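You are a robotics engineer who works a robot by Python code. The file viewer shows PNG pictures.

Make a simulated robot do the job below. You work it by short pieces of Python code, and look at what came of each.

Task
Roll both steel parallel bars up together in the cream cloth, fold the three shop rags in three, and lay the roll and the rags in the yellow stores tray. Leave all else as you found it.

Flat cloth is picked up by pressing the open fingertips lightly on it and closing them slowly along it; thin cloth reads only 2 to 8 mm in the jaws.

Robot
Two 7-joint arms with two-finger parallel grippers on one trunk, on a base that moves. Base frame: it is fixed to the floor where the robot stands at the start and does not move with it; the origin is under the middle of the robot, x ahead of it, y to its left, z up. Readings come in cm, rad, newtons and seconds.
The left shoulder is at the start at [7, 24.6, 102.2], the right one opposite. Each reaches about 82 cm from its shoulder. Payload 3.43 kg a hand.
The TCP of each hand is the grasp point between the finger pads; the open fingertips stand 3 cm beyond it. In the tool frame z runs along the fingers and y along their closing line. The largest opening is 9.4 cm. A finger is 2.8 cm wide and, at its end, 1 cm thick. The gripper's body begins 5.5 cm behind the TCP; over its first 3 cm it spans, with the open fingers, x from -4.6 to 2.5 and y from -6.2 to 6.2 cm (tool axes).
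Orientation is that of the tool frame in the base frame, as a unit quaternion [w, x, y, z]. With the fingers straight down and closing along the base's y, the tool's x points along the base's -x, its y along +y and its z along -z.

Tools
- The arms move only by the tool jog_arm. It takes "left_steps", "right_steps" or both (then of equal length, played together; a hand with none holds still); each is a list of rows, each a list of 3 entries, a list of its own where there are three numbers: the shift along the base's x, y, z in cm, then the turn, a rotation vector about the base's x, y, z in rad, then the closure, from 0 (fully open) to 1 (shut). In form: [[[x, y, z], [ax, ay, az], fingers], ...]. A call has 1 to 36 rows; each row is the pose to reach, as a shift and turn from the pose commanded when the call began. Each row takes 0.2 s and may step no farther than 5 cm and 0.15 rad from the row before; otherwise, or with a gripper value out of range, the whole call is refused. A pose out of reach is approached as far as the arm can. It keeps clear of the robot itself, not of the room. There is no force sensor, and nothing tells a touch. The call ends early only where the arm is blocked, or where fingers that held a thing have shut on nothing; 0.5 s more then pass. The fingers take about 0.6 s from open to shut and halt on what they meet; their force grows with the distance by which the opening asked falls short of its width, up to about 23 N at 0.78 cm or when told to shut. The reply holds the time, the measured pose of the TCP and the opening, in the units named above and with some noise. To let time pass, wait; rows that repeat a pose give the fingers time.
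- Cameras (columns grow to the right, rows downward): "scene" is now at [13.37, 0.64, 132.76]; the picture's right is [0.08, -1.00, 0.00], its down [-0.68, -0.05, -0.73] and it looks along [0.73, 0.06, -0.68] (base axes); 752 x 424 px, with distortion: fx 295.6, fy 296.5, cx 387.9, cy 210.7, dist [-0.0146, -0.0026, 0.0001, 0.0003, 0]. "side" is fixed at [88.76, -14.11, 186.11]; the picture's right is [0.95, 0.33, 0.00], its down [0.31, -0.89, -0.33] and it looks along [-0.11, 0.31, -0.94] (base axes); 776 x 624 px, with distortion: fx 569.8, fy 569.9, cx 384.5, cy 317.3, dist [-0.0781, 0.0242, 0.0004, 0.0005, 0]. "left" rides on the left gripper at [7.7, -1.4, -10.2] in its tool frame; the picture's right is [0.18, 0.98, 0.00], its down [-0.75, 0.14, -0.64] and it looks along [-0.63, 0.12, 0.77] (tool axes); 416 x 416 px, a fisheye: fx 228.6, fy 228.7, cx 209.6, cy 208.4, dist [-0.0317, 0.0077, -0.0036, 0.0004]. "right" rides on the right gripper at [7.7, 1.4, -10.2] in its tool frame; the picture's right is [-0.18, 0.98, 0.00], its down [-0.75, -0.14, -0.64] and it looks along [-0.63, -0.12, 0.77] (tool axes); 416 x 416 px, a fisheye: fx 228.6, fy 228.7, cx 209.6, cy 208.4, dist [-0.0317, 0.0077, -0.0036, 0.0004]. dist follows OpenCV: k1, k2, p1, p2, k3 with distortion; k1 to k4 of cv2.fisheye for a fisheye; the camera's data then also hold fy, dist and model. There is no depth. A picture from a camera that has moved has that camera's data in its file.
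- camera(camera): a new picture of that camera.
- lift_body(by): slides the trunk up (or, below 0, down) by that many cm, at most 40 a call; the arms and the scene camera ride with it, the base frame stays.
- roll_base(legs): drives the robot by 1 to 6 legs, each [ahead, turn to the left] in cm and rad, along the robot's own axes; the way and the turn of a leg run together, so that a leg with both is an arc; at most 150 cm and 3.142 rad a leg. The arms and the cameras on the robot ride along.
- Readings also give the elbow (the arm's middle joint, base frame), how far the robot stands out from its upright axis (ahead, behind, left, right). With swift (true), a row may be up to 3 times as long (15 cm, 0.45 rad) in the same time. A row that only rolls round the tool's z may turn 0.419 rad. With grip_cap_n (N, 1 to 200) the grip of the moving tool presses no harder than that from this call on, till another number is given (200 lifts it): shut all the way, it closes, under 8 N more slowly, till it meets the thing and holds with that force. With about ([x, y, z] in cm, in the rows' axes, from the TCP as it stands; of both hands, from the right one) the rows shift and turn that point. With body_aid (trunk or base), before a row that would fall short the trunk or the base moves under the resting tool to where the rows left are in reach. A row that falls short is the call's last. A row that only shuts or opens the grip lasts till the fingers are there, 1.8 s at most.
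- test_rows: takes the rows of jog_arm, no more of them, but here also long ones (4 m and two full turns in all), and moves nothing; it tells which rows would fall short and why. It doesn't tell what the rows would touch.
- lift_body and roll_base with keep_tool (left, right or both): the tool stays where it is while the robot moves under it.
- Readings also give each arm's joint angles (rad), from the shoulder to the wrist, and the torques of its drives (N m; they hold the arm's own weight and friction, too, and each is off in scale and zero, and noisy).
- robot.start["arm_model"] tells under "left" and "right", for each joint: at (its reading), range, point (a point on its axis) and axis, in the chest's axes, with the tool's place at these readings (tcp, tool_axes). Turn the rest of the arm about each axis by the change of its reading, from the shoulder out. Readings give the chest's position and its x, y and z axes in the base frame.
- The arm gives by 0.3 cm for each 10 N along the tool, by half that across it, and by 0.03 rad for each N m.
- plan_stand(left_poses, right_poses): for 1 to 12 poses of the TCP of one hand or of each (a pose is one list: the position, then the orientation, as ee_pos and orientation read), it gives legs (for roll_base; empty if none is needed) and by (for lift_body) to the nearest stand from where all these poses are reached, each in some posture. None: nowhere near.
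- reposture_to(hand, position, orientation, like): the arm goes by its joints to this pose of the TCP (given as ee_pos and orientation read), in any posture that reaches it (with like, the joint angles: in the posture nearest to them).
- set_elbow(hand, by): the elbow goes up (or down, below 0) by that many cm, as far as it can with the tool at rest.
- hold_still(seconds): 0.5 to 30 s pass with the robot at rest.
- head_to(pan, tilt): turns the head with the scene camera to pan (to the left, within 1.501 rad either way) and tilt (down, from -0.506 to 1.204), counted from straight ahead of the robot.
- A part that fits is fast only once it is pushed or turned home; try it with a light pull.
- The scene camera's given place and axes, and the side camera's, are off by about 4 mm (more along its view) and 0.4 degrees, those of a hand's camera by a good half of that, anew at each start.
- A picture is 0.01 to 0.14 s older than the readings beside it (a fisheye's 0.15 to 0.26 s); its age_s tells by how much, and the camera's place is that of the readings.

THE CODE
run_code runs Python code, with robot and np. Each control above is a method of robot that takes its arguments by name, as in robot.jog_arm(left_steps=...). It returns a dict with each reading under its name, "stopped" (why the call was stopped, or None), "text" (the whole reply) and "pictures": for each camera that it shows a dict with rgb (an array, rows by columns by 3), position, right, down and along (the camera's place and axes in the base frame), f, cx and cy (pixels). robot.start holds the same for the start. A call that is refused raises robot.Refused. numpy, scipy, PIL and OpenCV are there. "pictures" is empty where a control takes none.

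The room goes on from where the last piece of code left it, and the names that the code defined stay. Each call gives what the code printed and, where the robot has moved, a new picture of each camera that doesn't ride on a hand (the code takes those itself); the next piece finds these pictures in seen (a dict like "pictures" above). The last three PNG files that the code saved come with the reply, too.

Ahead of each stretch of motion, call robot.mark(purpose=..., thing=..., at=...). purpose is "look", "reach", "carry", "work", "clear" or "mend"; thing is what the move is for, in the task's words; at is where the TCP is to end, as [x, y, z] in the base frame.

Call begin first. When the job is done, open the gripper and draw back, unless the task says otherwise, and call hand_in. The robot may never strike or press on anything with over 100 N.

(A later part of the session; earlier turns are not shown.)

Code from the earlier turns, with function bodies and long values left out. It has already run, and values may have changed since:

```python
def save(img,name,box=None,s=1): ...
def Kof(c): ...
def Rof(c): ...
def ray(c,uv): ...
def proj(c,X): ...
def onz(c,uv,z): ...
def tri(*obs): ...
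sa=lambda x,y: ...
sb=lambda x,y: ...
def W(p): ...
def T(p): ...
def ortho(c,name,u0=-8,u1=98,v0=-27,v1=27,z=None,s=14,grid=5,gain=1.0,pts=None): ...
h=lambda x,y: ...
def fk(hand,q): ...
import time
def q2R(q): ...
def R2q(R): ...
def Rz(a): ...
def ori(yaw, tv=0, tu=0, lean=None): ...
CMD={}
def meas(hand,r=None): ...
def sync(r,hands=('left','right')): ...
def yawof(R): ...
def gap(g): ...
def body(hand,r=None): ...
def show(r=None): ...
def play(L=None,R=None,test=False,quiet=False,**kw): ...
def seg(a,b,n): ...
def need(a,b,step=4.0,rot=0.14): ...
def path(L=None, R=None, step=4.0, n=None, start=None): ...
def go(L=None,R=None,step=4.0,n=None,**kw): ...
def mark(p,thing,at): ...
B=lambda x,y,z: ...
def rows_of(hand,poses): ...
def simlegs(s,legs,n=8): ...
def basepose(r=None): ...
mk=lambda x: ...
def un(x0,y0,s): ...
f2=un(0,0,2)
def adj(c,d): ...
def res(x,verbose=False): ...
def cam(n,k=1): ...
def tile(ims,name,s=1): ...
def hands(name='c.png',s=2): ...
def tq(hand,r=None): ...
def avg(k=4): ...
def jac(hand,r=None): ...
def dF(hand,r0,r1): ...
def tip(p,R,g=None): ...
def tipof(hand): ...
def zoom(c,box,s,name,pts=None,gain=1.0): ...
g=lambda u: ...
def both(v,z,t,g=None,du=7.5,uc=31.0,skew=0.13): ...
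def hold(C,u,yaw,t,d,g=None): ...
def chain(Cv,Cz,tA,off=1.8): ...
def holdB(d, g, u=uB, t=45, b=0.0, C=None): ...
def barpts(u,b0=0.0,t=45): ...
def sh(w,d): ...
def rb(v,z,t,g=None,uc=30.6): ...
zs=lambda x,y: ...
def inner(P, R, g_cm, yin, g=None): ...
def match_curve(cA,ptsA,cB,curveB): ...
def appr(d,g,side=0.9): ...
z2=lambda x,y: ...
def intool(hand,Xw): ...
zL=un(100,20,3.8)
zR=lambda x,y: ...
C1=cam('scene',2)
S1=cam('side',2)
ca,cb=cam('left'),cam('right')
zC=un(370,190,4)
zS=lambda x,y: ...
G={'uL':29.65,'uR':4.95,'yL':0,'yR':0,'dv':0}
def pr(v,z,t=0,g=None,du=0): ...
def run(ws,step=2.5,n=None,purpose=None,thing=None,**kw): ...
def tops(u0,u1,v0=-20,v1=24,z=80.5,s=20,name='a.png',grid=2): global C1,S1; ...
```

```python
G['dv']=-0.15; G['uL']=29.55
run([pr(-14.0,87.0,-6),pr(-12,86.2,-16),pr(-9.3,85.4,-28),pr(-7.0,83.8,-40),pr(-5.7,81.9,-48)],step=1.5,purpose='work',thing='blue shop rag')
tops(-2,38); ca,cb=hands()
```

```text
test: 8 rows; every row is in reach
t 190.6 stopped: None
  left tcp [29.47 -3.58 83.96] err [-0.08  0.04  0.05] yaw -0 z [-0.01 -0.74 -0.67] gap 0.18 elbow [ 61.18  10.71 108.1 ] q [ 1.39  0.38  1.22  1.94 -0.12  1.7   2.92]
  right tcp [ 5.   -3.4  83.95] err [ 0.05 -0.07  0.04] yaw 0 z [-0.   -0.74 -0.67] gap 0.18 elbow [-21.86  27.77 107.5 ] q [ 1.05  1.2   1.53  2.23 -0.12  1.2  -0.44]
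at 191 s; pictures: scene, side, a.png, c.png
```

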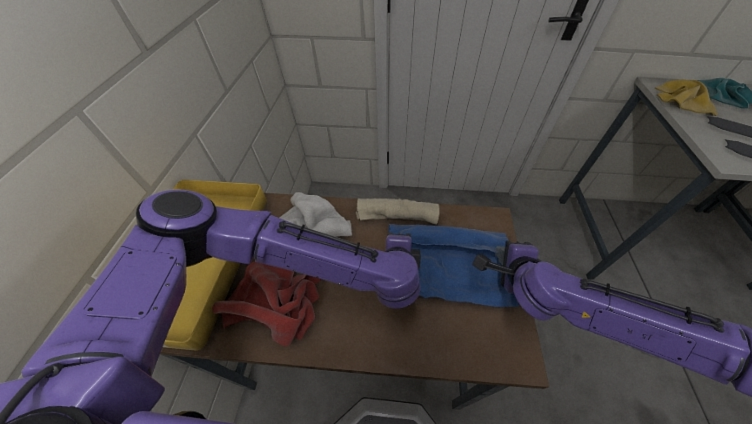

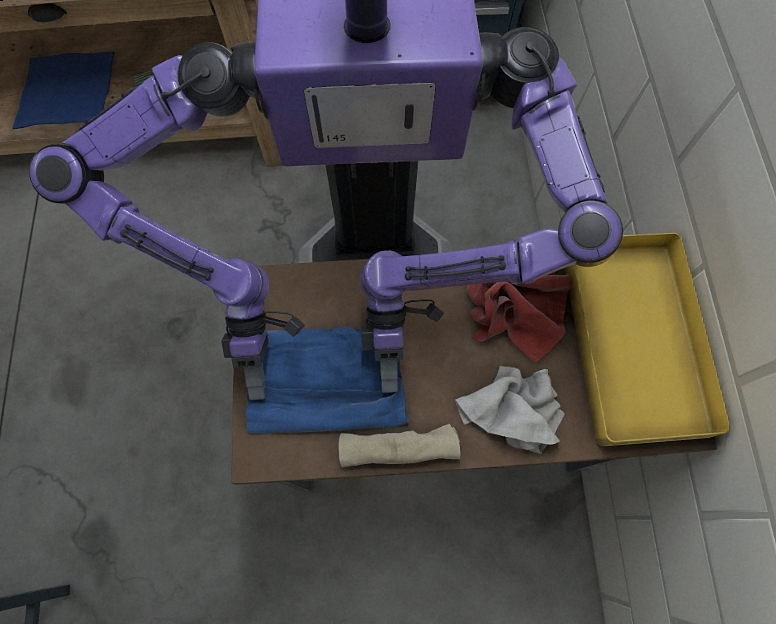

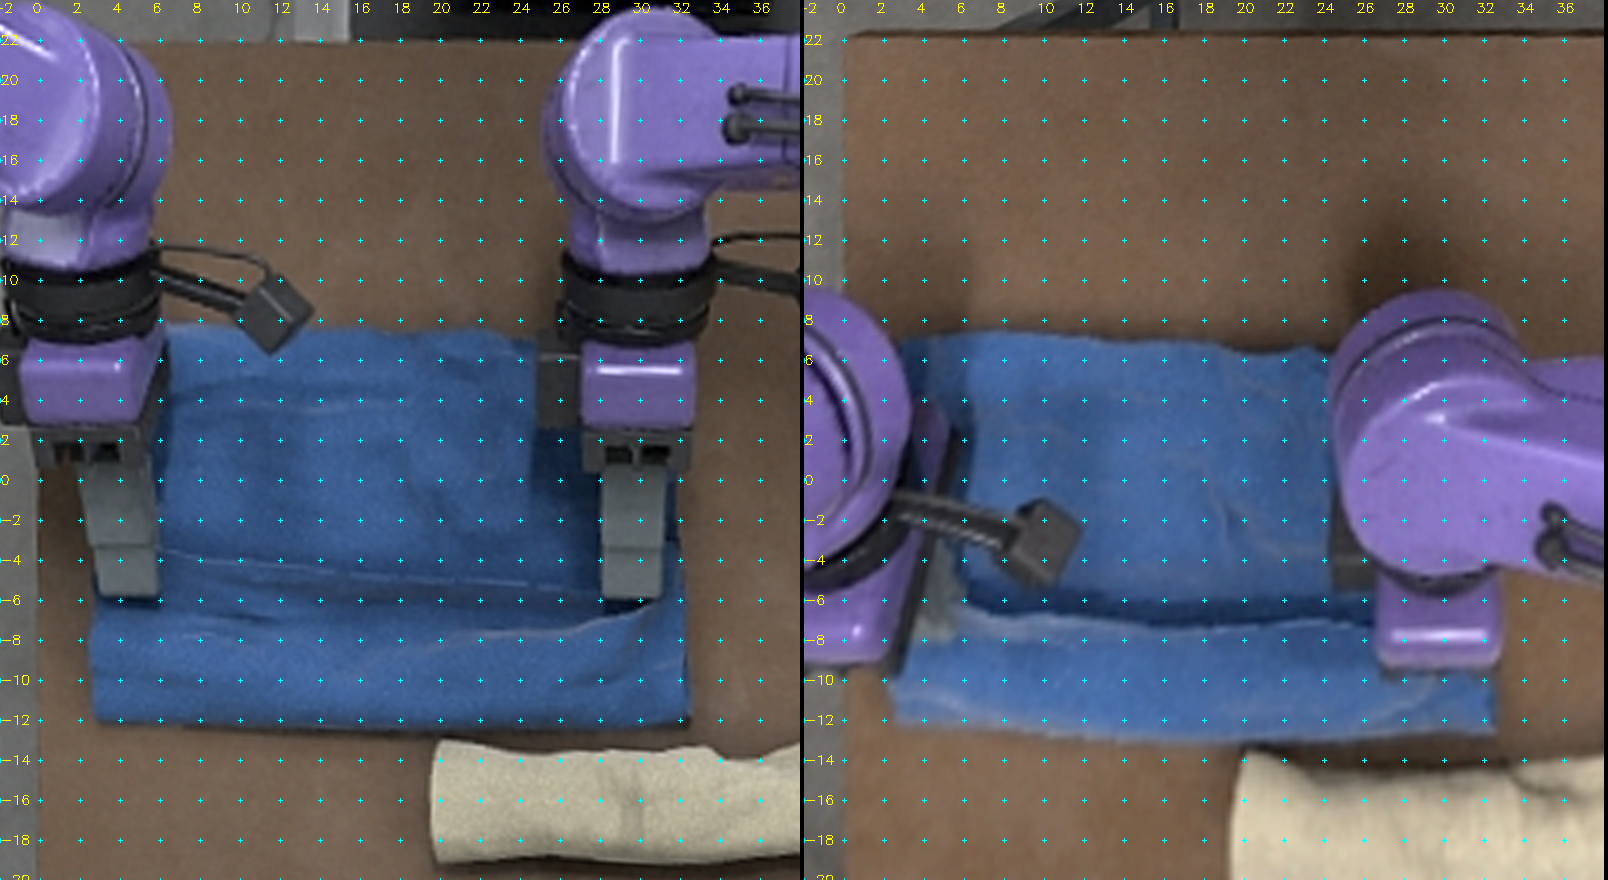

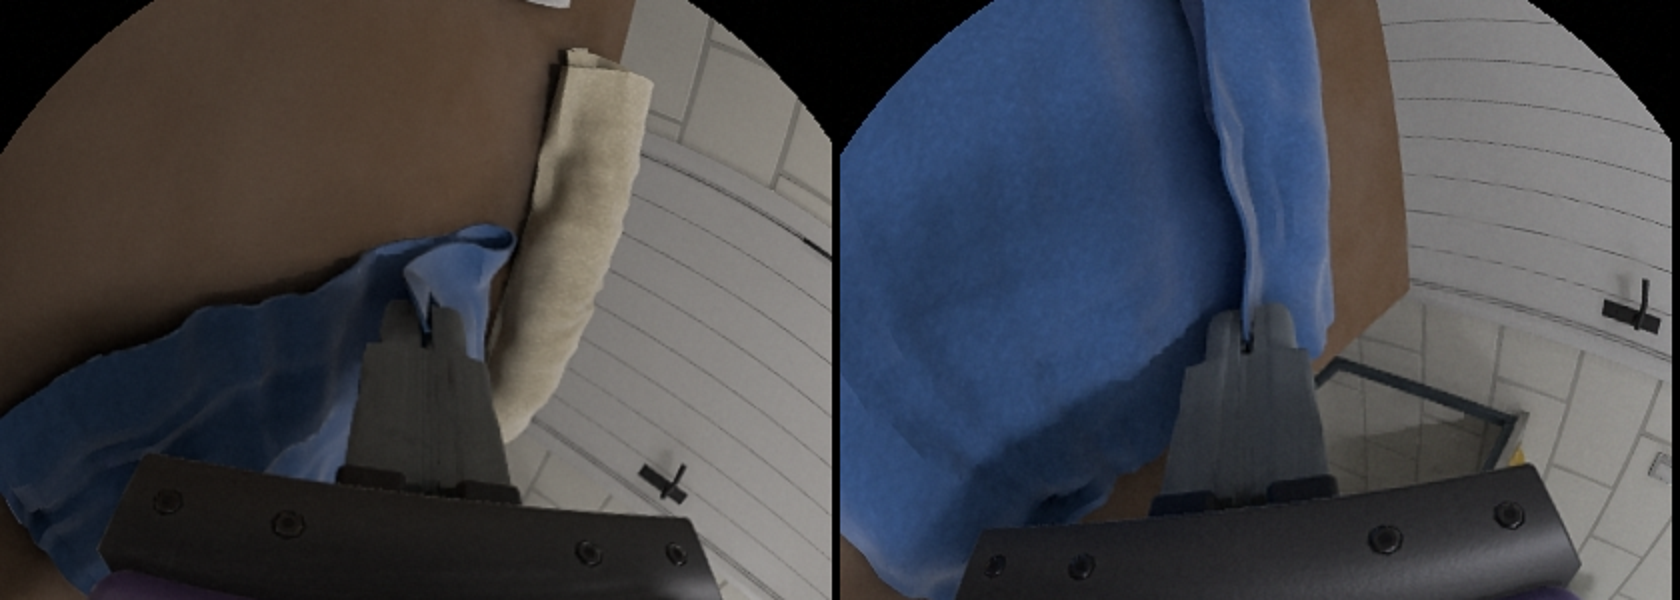

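```python
G['dv']=0.05; G['uL']=29.4
ws=[pr(-5.3,81.7,-48),pr(-5.2,81.9,-48,gap(1.5)),pr(-2.3,83.2,-38,gap(2.0))]
G.update(uL=29.0,uR=5.6,dv=-0.2)
ws+=[pr(2.5,83.5,-15,gap(2.4)),pr(5.6,81.3,0,gap(2.4))]
run(ws,step=[1,1,1.5,3,3],n=[1,3,0,0,0],purpose='reach',thing='blue shop rag')
tops(-2,38); ca,cb=hands()
```

```text
test: 9 rows; every row is in reach
t 193.6 stopped: None
  left tcp [28.93  5.4  84.36] err [-0.07  0.    0.06] yaw 0 z [-0.01  0.   -1.  ] gap 2.29 elbow [ 61.89  12.14 104.1 ] q [1.19 0.41 1.63 1.86 0.59 1.92 2.4 ]
  right tcp [ 5.64  5.79 84.4 ] err [ 0.04 -0.01  0.1 ] yaw 0 z [ 0. -0. -1.] gap 2.29 elbow [-21.11  25.18 109.6 ] q [ 1.25  1.14  1.57  2.16  0.79  1.69 -1.05]
at 194 s; pictures: scene, side, a.png, c.png
```

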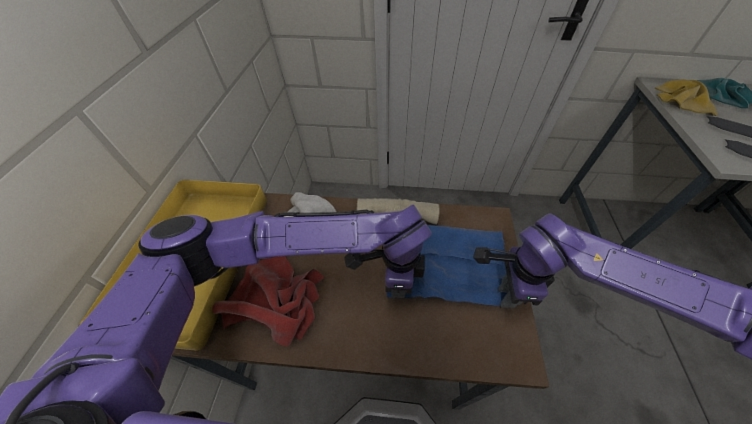

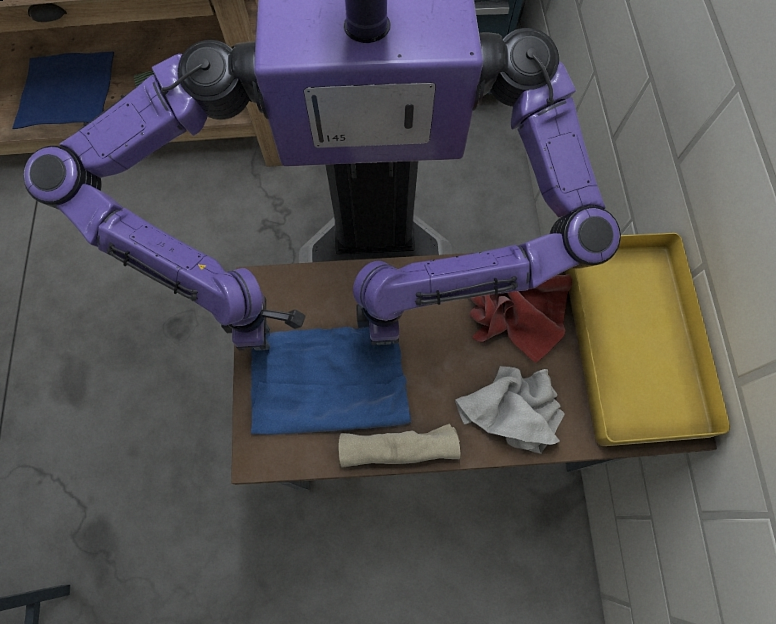

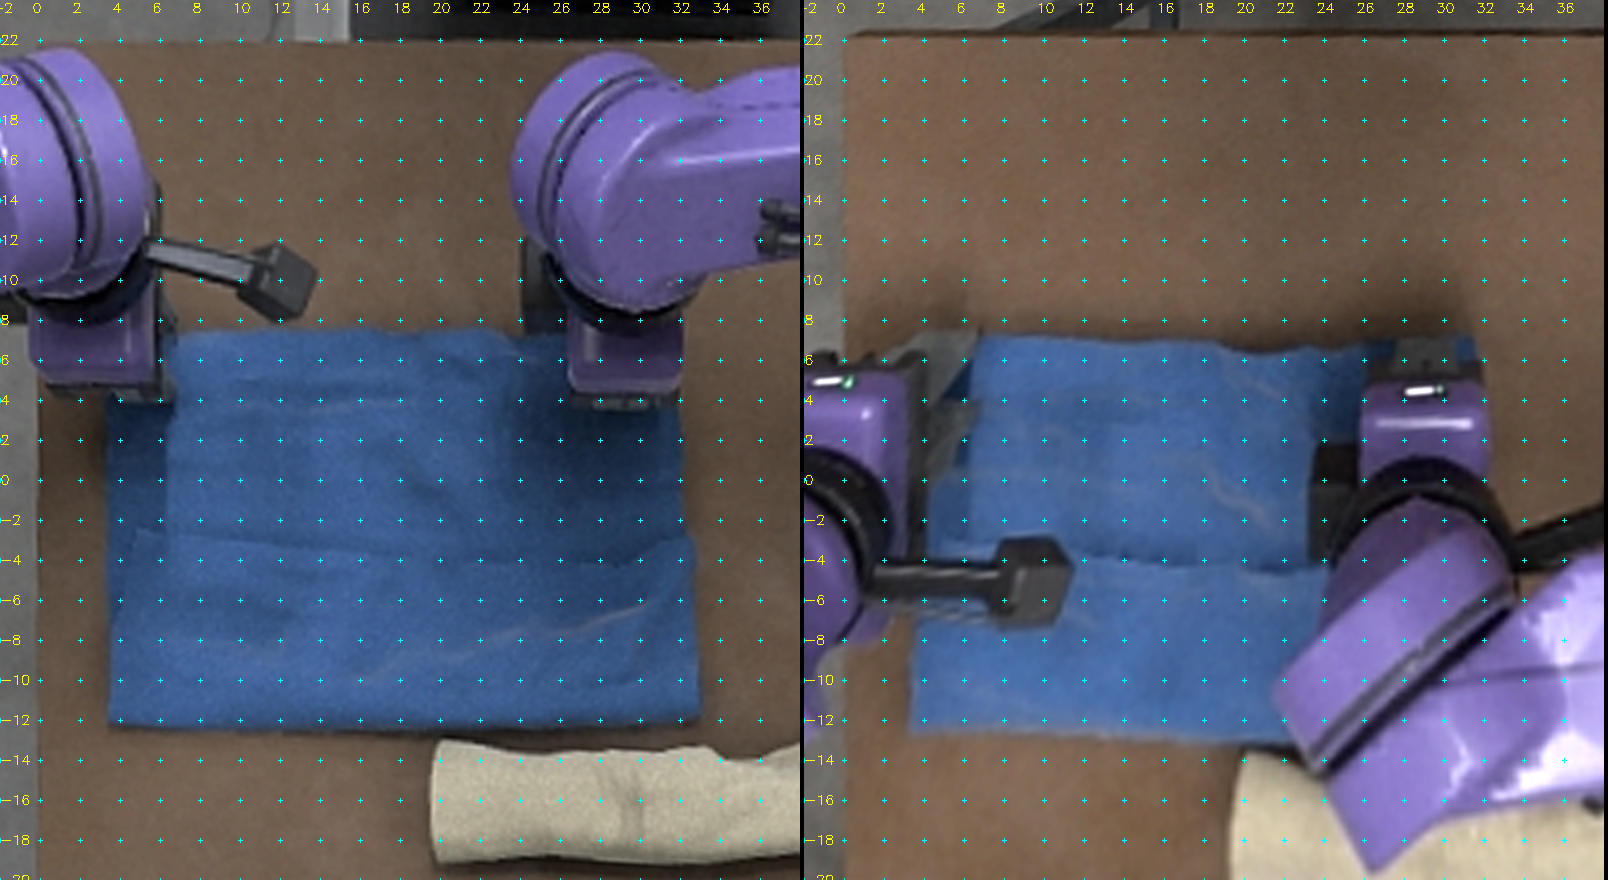

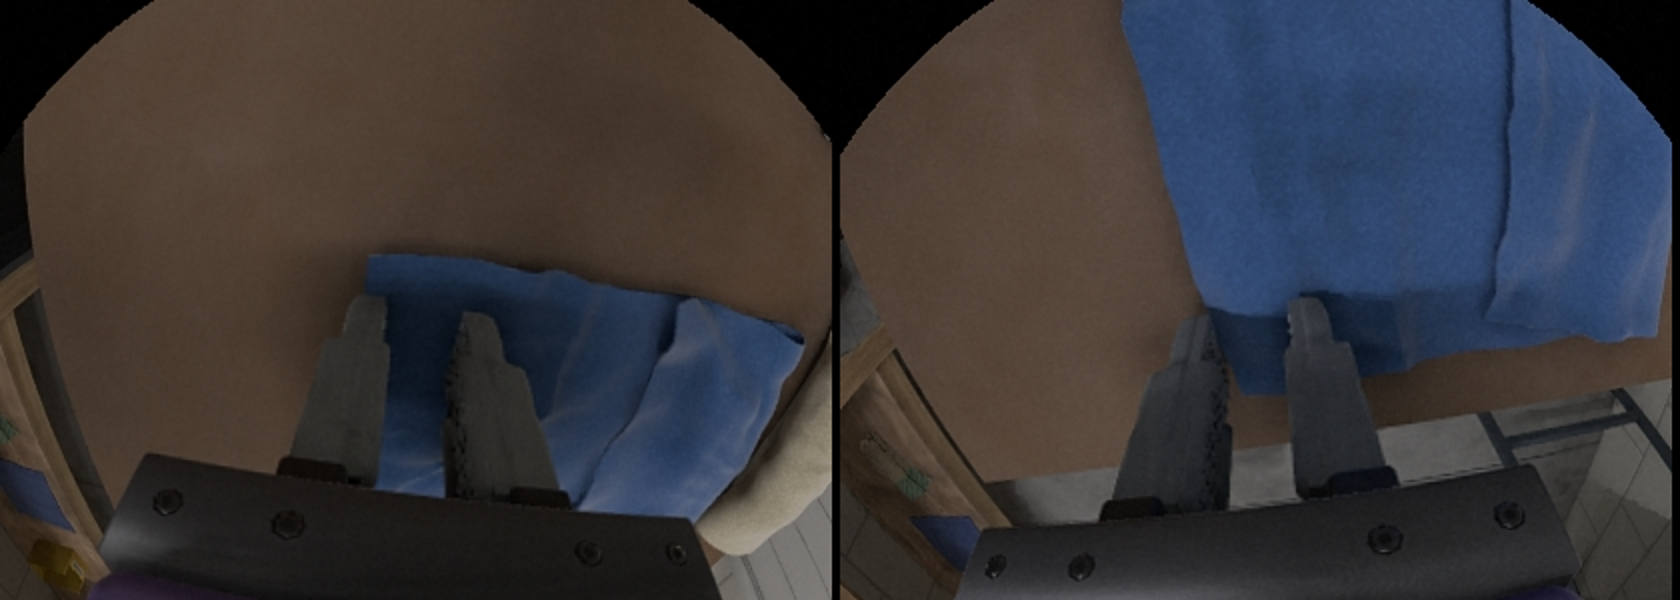

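```python
fR=lambda x,y: f2(x-840,y)
print(T(onz(ca,f2(369,255),80.5)),T(onz(ca,f2(366,292),80.5)),T(onz(cb,fR(1207,302),80.5)),T(onz(cb,fR(1243,393),80.5)))
eL=T(onz(ca,f2(366,292),80.5))[1]; eR=(T(onz(cb,fR(1207,302),80.5))[1]+T(onz(cb,fR(1243,393),80.5))[1])/2
def pinch(pL,pR,dL,dR,g0,zL=79.98,zR=79.98,yL=None,yR=None,n=6,thing='shop rag'):
    # p: (u,v) of the jaws' middle; d: unit (u,v) toward the finger that stays still
    RL=CMD['left'][1] if yL is None else ori(yL); RR=CMD['right'][1] if yR is None else ori(yR)
    a=lambda p,d,z,R,s,g: tip([p[0]+d[0]*s,p[1]+d[1]*s,z],R,g)
    s=g0/2-0.15
    mark('work',thing,a(pR,dR,zR,RR,s,1)[0])
    go([a(pL,dL,zL,RL,0,None)],[a(pR,dR,zR,RR,0,None)],n=[2],step=1.0)
    return go([a(pL,dL,zL,RL,s,1),None],[a(pR,dR,zR,RR,s,1),None],n=[n,1])
pinch((29.0,eL-0.5-1.15),(5.7,eR-0.5-1.15),(0,-1),(0,-1),2.3,thing='blue shop rag')
ca,cb=hands()
```

```text
[31.3   7.44 80.5 ] [29.94  7.35 80.5 ] [ 6.87  7.32 80.5 ] [ 2.86  6.92 80.5 ]
t 194.6 stopped: None
  left tcp [28.99  5.68 83.18] err [-0.01 -0.02  0.2 ] yaw -0 z [-0. -0. -1.] gap 2.29 elbow [ 62.01  12.42 103.5 ] q [1.17 0.41 1.62 1.86 0.57 1.9  2.41]
  right tcp [ 5.7   5.46 83.16] err [ 0.   -0.01  0.18] yaw 0 z [ 0. -0. -1.] gap 2.29 elbow [-20.81  24.84 109.2 ] q [ 1.23  1.12  1.56  2.13  0.78  1.66 -1.04]
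t 196.2 stopped: None
  left tcp [28.98  4.87 83.18] err [-0.02  0.17  0.2 ] yaw -0 z [ 0. -0. -1.] gap 0.0 elbow [ 61.62  12.26 103.7 ] q [1.18 0.4  1.62 1.82 0.59 1.9  2.39]
  right tcp [ 5.68  4.57 83.17] err [-0.02  0.1   0.19] yaw 0 z [ 0.  0. -1.] gap 0.0 elbow [-20.51  24.28 109.1 ] q [ 1.24  1.1   1.56  2.1   0.79  1.66 -1.06]
at 196 s; pictures: scene, side, c.png
```

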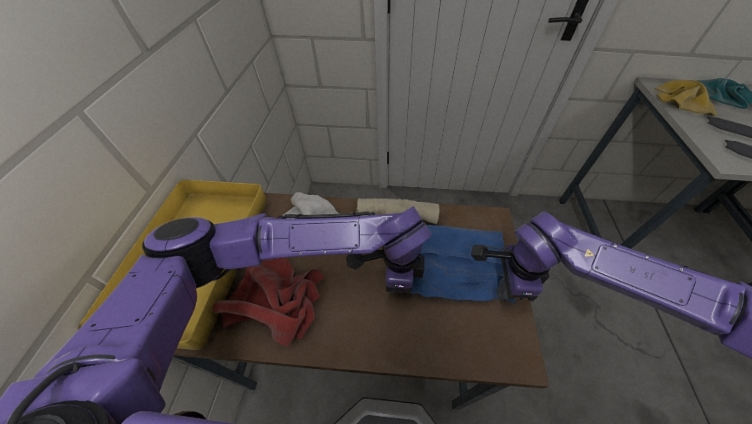

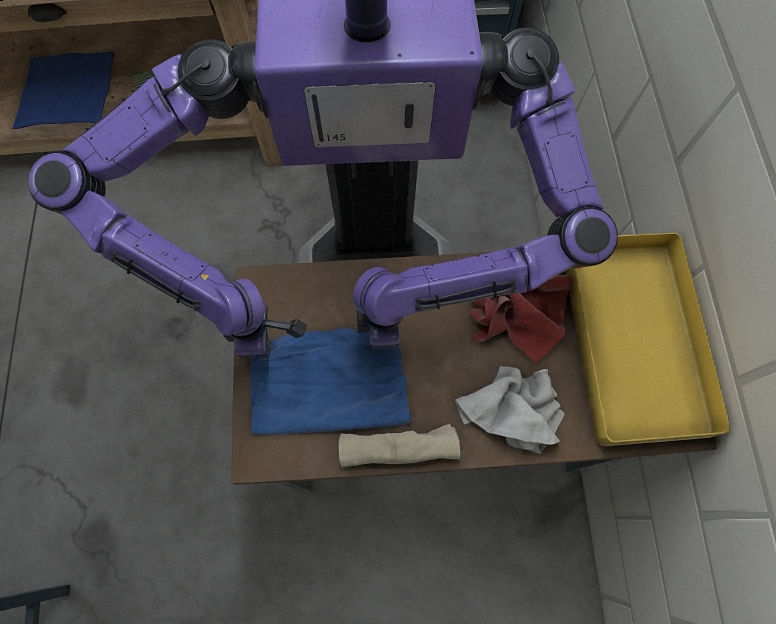

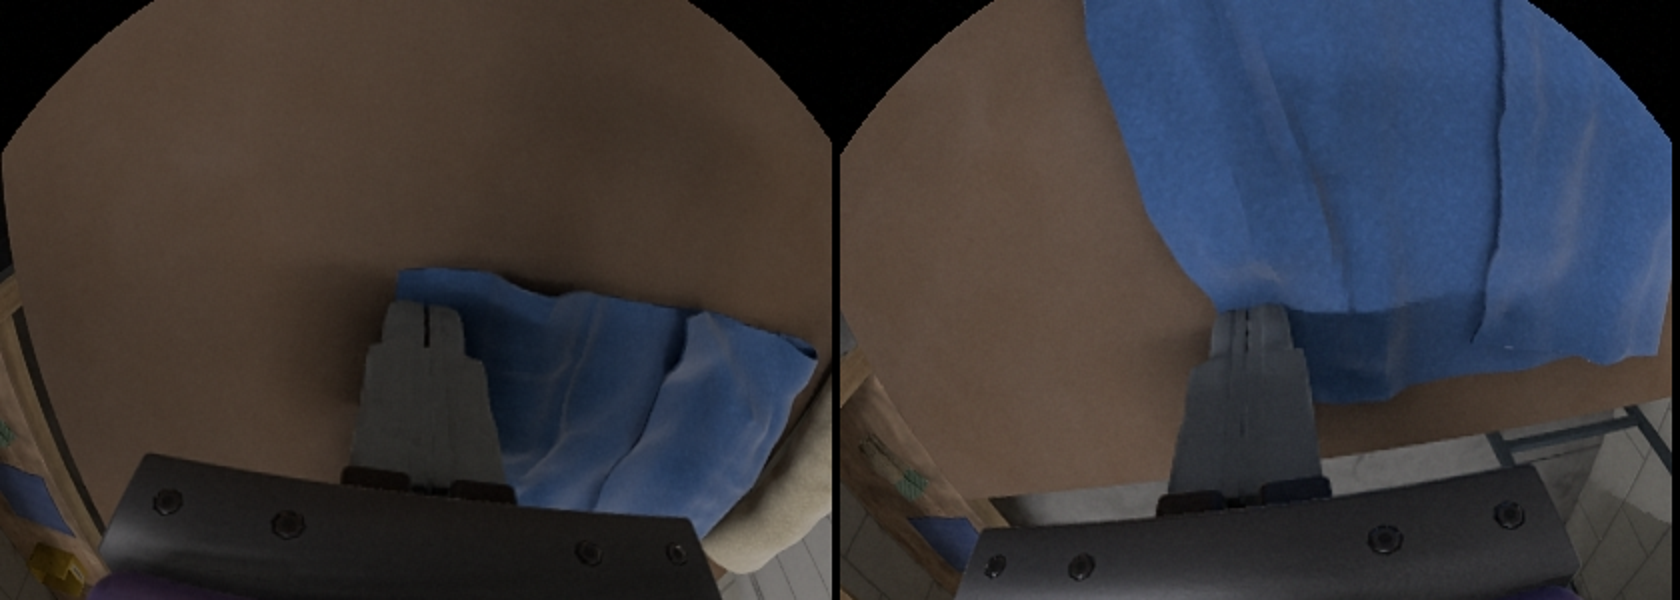

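```python
mark('mend','blue shop rag',[5.7,3.8,84.3])
go([tip([29,4.7,81.0],ori(0)),tip([29,3.9,81.3],ori(0),gap(4.0))],[tip([5.7,4.5,81.0],ori(0)),tip([5.7,3.8,81.3],ori(0),gap(4.0))],n=[1,4])
ca,cb=hands(); tops(-2,38)
```

```text
t 197.7 stopped: None
  left tcp [28.97  3.89 84.29] err [-0.03 -0.01 -0.01] yaw -0 z [ 0. -0. -1.] gap 3.96 elbow [ 61.55  11.85 104.4 ] q [1.2  0.4  1.63 1.81 0.61 1.91 2.37]
  right tcp [ 5.71  3.79 84.31] err [ 0.01 -0.01  0.01] yaw 0 z [ 0.  0. -1.] gap 4.03 elbow [-20.4   24.02 109.5 ] q [ 1.27  1.09  1.57  2.09  0.81  1.69 -1.09]
at 198 s; pictures: scene, side, c.png, a.png
```

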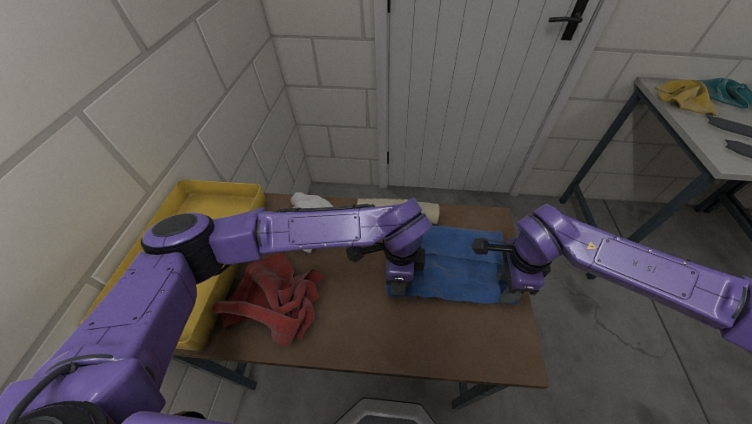

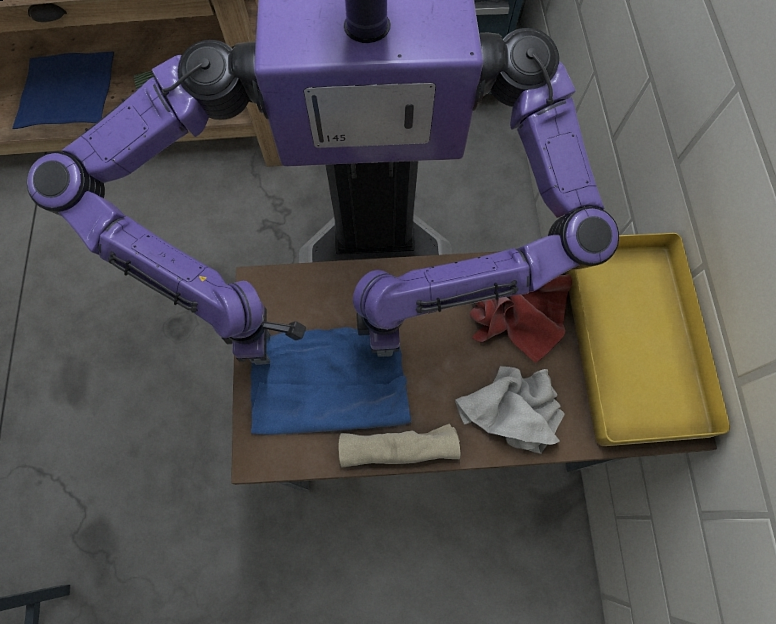

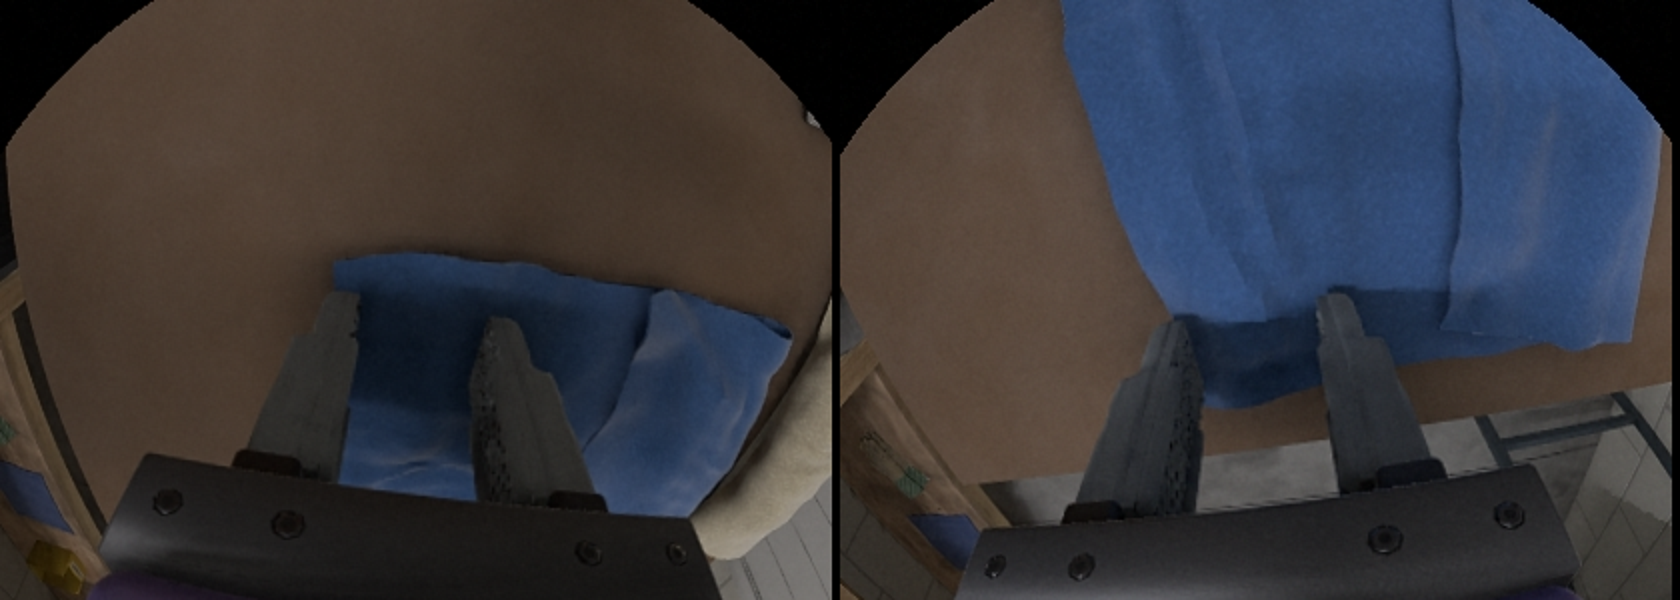

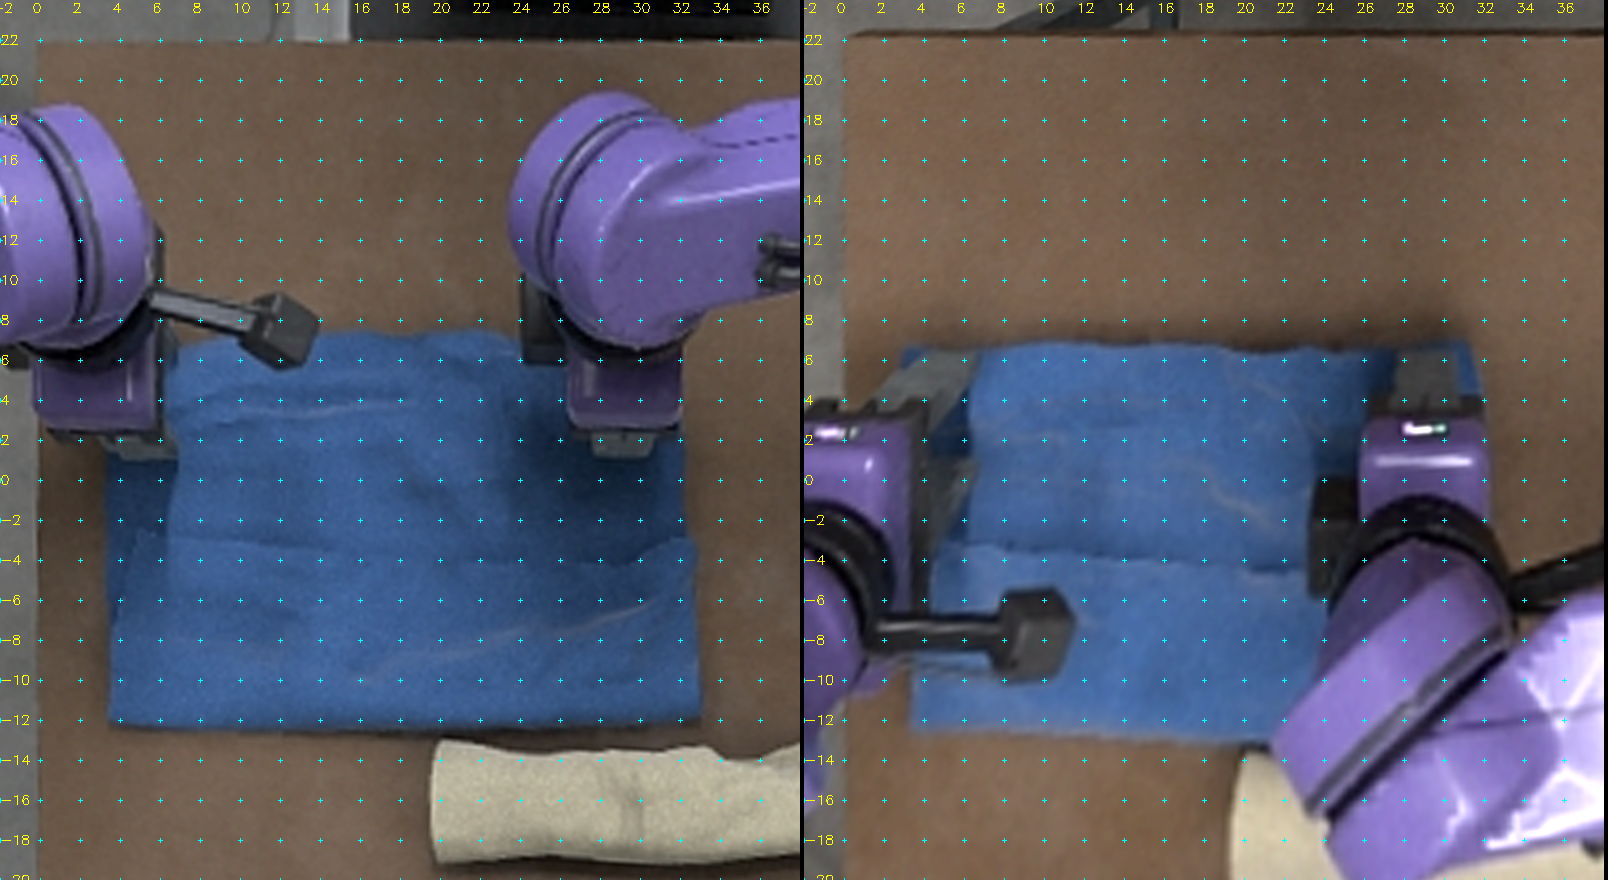

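```python
eL=T(onz(ca,f2(336,288),80.5))[1]; eR=T(onz(cb,fR(1172,315),80.5))[1]; print(eL,eR)
eR=min(eR,6.9)
pinch((29.0,eL-0.45-2),(5.7,eR-0.45-2),(0,-1),(0,-1),4.0,zL=79.9,zR=79.9,n=9,thing='blue shop rag')
ca,cb=hands()
```

```text
6.863876763690959 6.6532226044366105
t 198.4 stopped: None
  left tcp [28.91  4.45 83.17] err [-0.09  0.03  0.27] yaw -0 z [ 0. -0. -1.] gap 3.92 elbow [ 61.48  12.21 103.7 ] q [1.18 0.4  1.62 1.81 0.59 1.89 2.38]
  right tcp [ 5.69  4.15 83.15] err [-0.01 -0.05  0.25] yaw 0 z [ 0. -0. -1.] gap 4.03 elbow [-20.36  24.11 109.2 ] q [ 1.25  1.09  1.55  2.08  0.79  1.66 -1.07]
t 200.6 stopped: None
  left tcp [28.96  2.71 83.18] err [-0.04  0.15  0.28] yaw -0 z [-0.  0. -1.] gap 0.41 elbow [ 61.18  12.01 103.9 ] q [1.19 0.39 1.63 1.75 0.61 1.88 2.34]
  right tcp [ 5.72  2.49 83.15] err [0.02 0.14 0.25] yaw 0 z [-0. -0. -1.] gap 0.48 elbow [-19.8   23.12 109.1 ] q [ 1.27  1.05  1.55  2.02  0.81  1.66 -1.09]
at 201 s; pictures: scene, side, c.png
```

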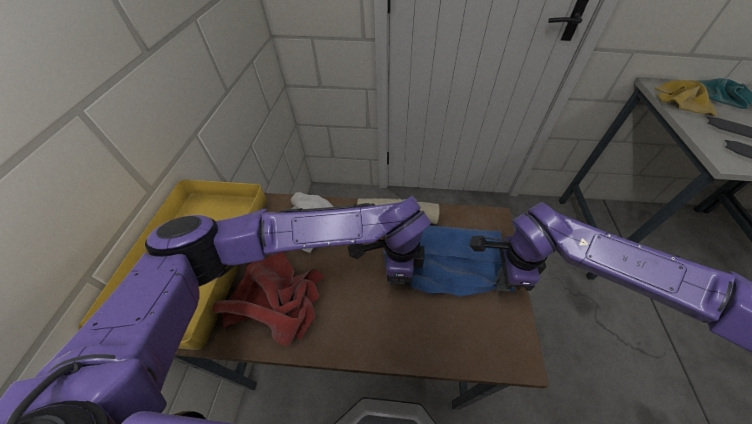

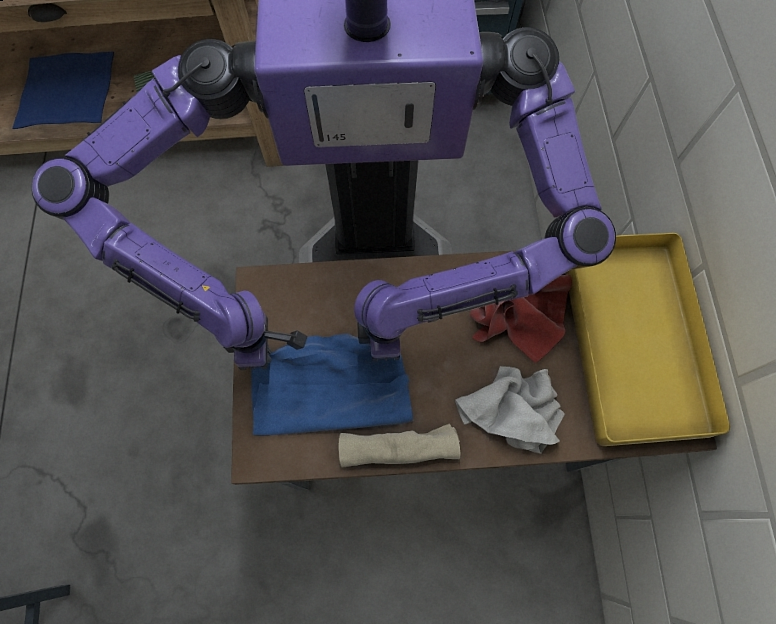

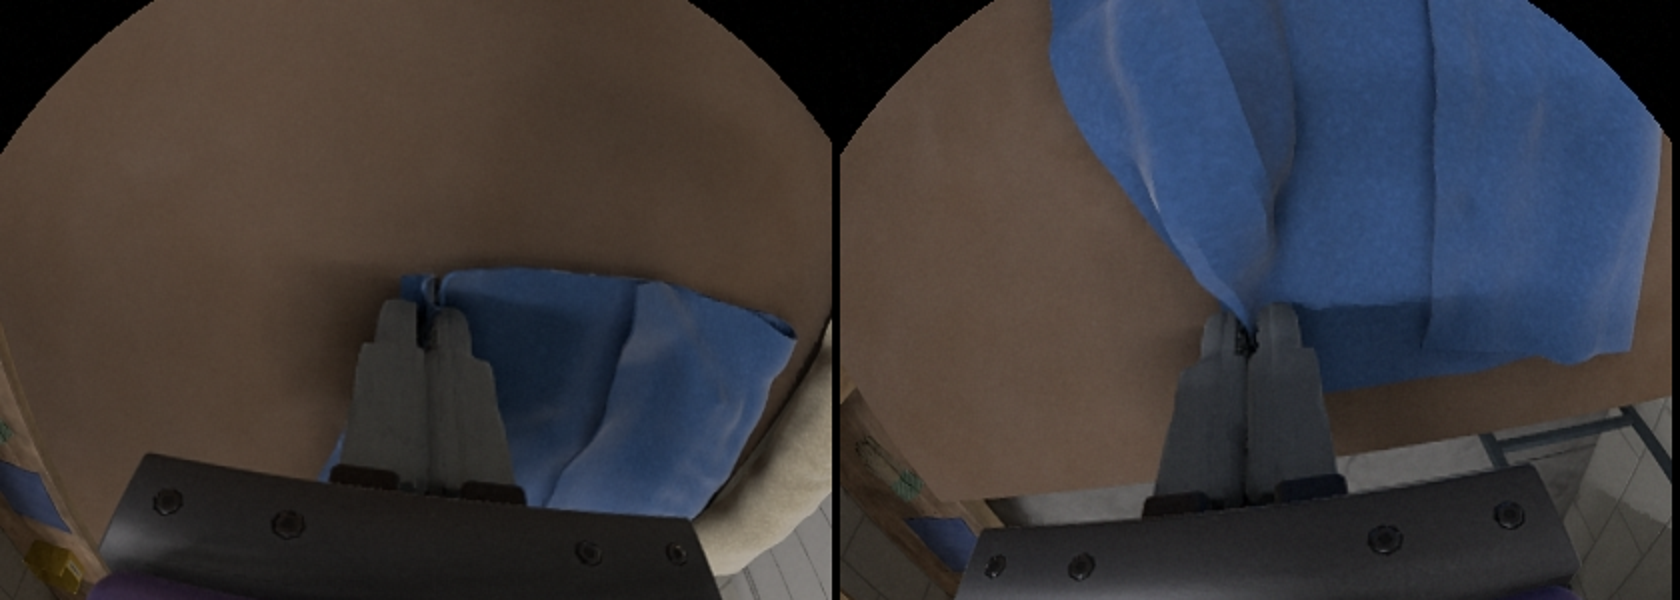

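```python
G.update(uL=29.05,uR=5.65,dv=0.1)
ws=[pr(2.2,81.5,3),pr(0.8,83.5,9),pr(-1.5,84.9,16),pr(-4,84.7,22),pr(-6,83.3,25),pr(-7.0,81.7,25)]
run(ws,step=1.2,purpose='work',thing='blue shop rag')
ca,cb=hands(); tops(-2,38)
```

```text
test: 6 rows; every row is in reach
t 204.3 stopped: None
  left tcp [29.04 -8.17 84.44] err [-0.01 -0.    0.02] yaw -0 z [-0.    0.42 -0.91] gap 0.26 elbow [ 49.17   9.98 107.8 ] q [ 1.34 -0.03  1.57  0.69  0.98  2.13  1.57]
  right tcp [ 5.58 -8.4  84.45] err [-0.07 -0.03  0.03] yaw -0 z [ 0.    0.42 -0.91] gap 0.26 elbow [ -8.45  12.95 110.  ] q [ 1.42  0.53  1.43  1.07  1.06  2.1  -1.76]
at 204 s; pictures: scene, side, c.png, a.png
```

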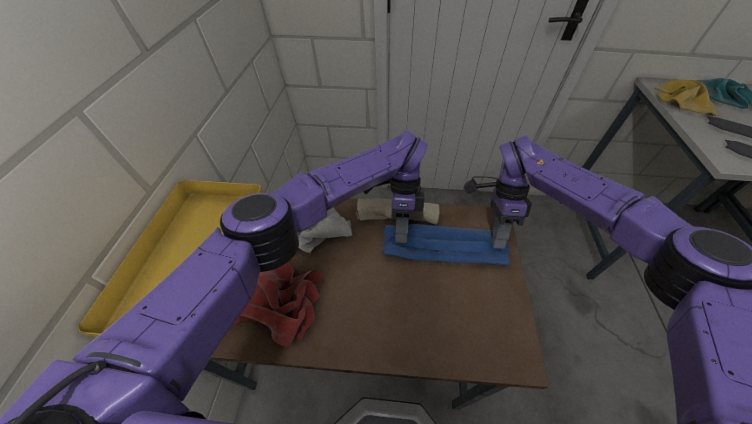

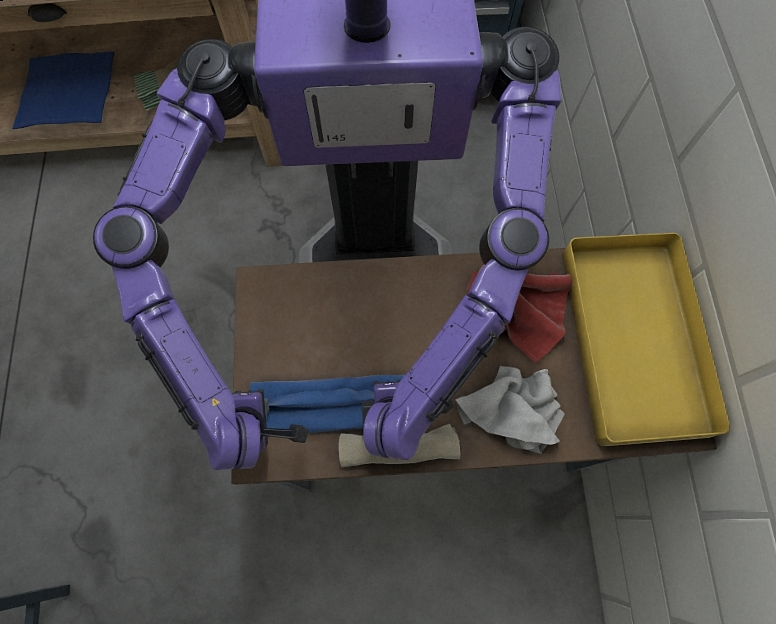

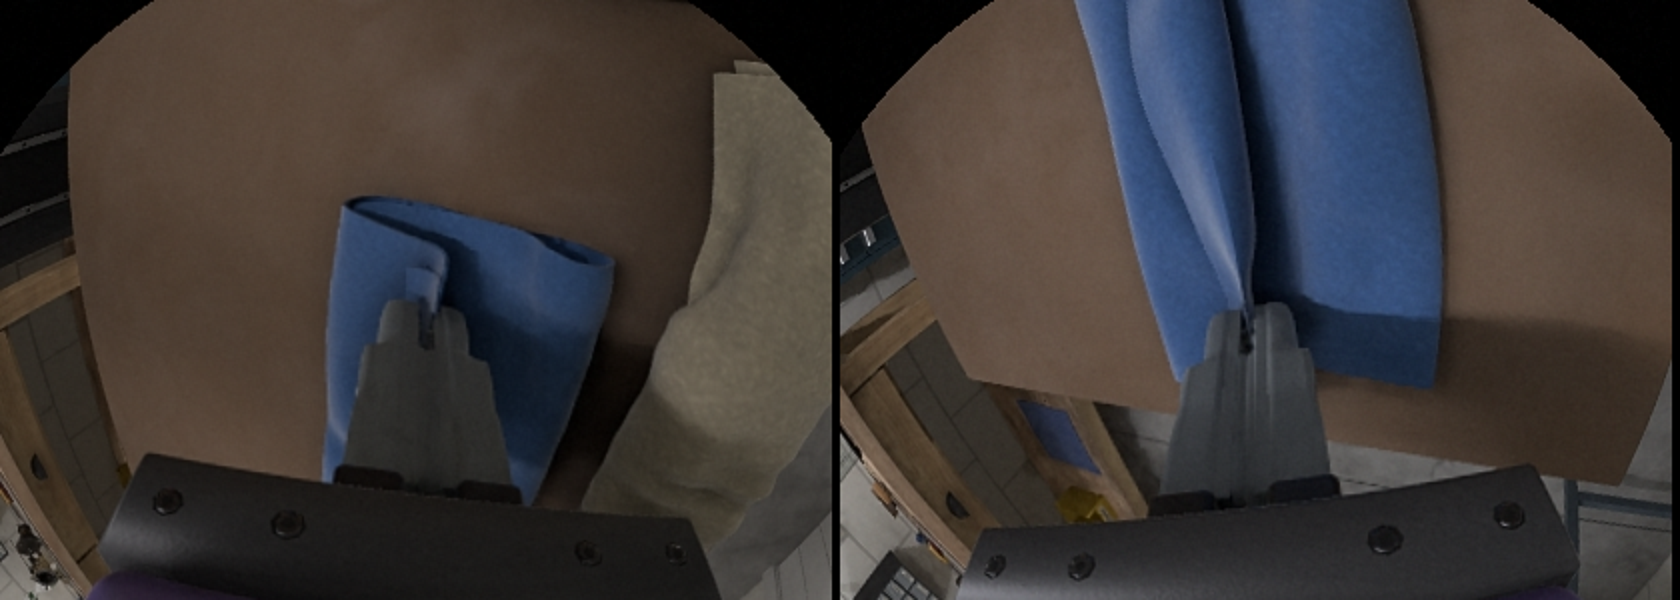

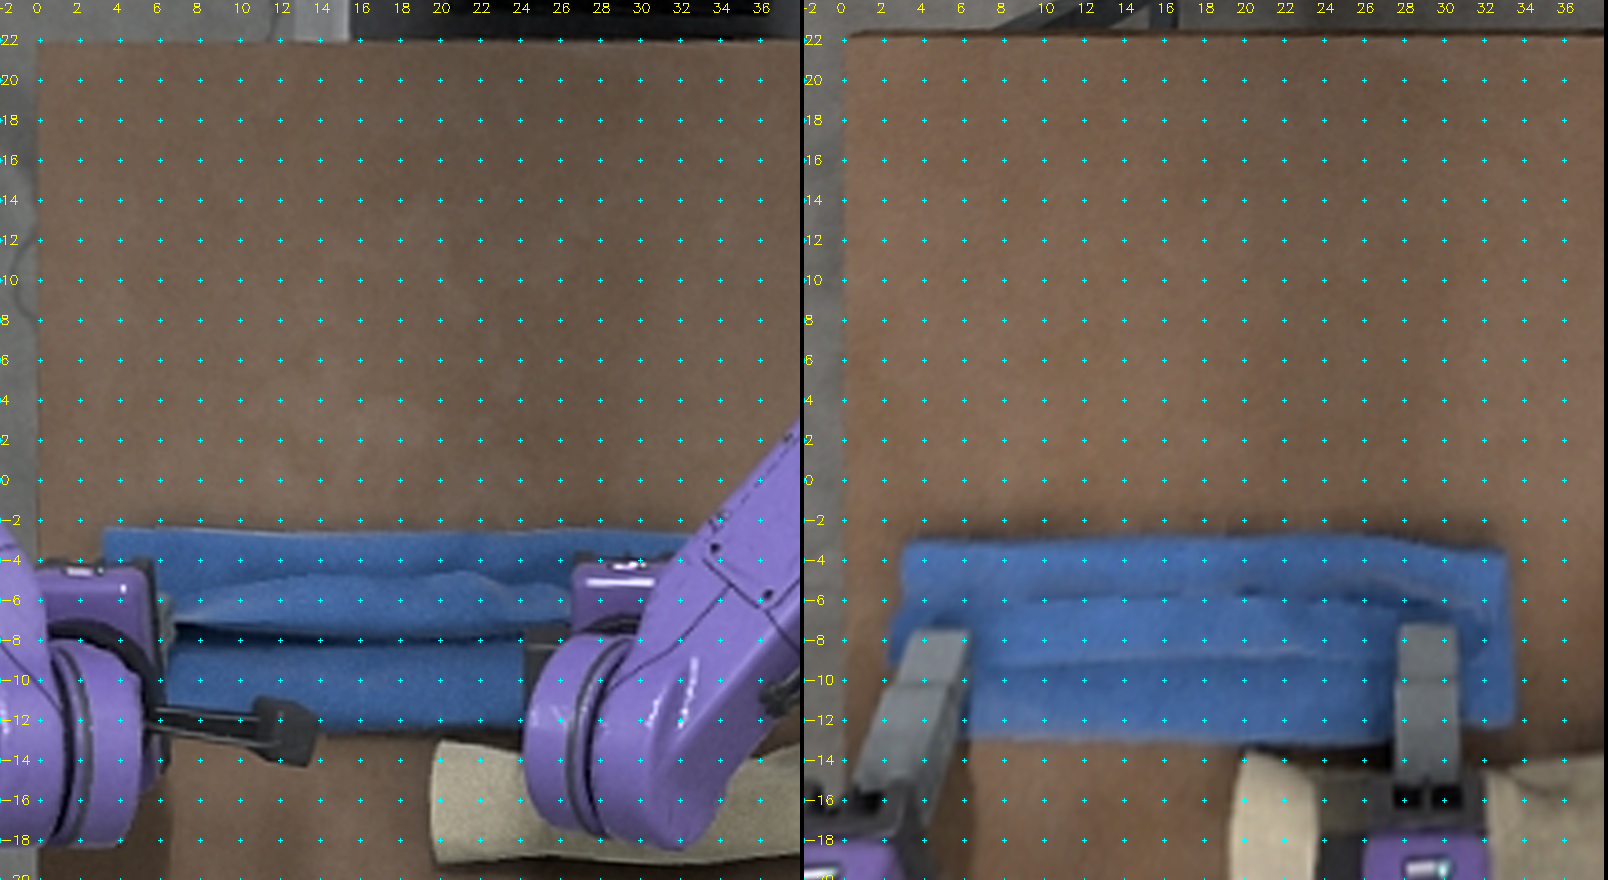

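```python
ws=[pr(-7.0,81.5,14),pr(-7.4,81.3,4,gap(1.4)),pr(-8.0,80.85,0,gap(1.4))]
run(ws,step=1.0,n=[2,3,2],purpose='work',thing='blue shop rag')
ca,cb=hands()
```

```text
test: 5 rows; every row is in reach
t 206.1 stopped: None
  left tcp [29.01 -7.83 83.93] err [-0.04  0.07  0.08] yaw -0 z [-0.  0. -1.] gap 1.41 elbow [ 57.13  10.34 106.2 ] q [1.28 0.24 1.64 1.31 0.74 1.8  2.09]
  right tcp [ 5.63 -8.08 83.95] err [-0.02  0.02  0.1 ] yaw 0 z [ 0.  0. -1.] gap 1.44 elbow [-15.09  17.79 108.7 ] q [ 1.31  0.81  1.6   1.58  0.88  1.7  -1.33]
at 206 s; pictures: scene, side, c.png
```

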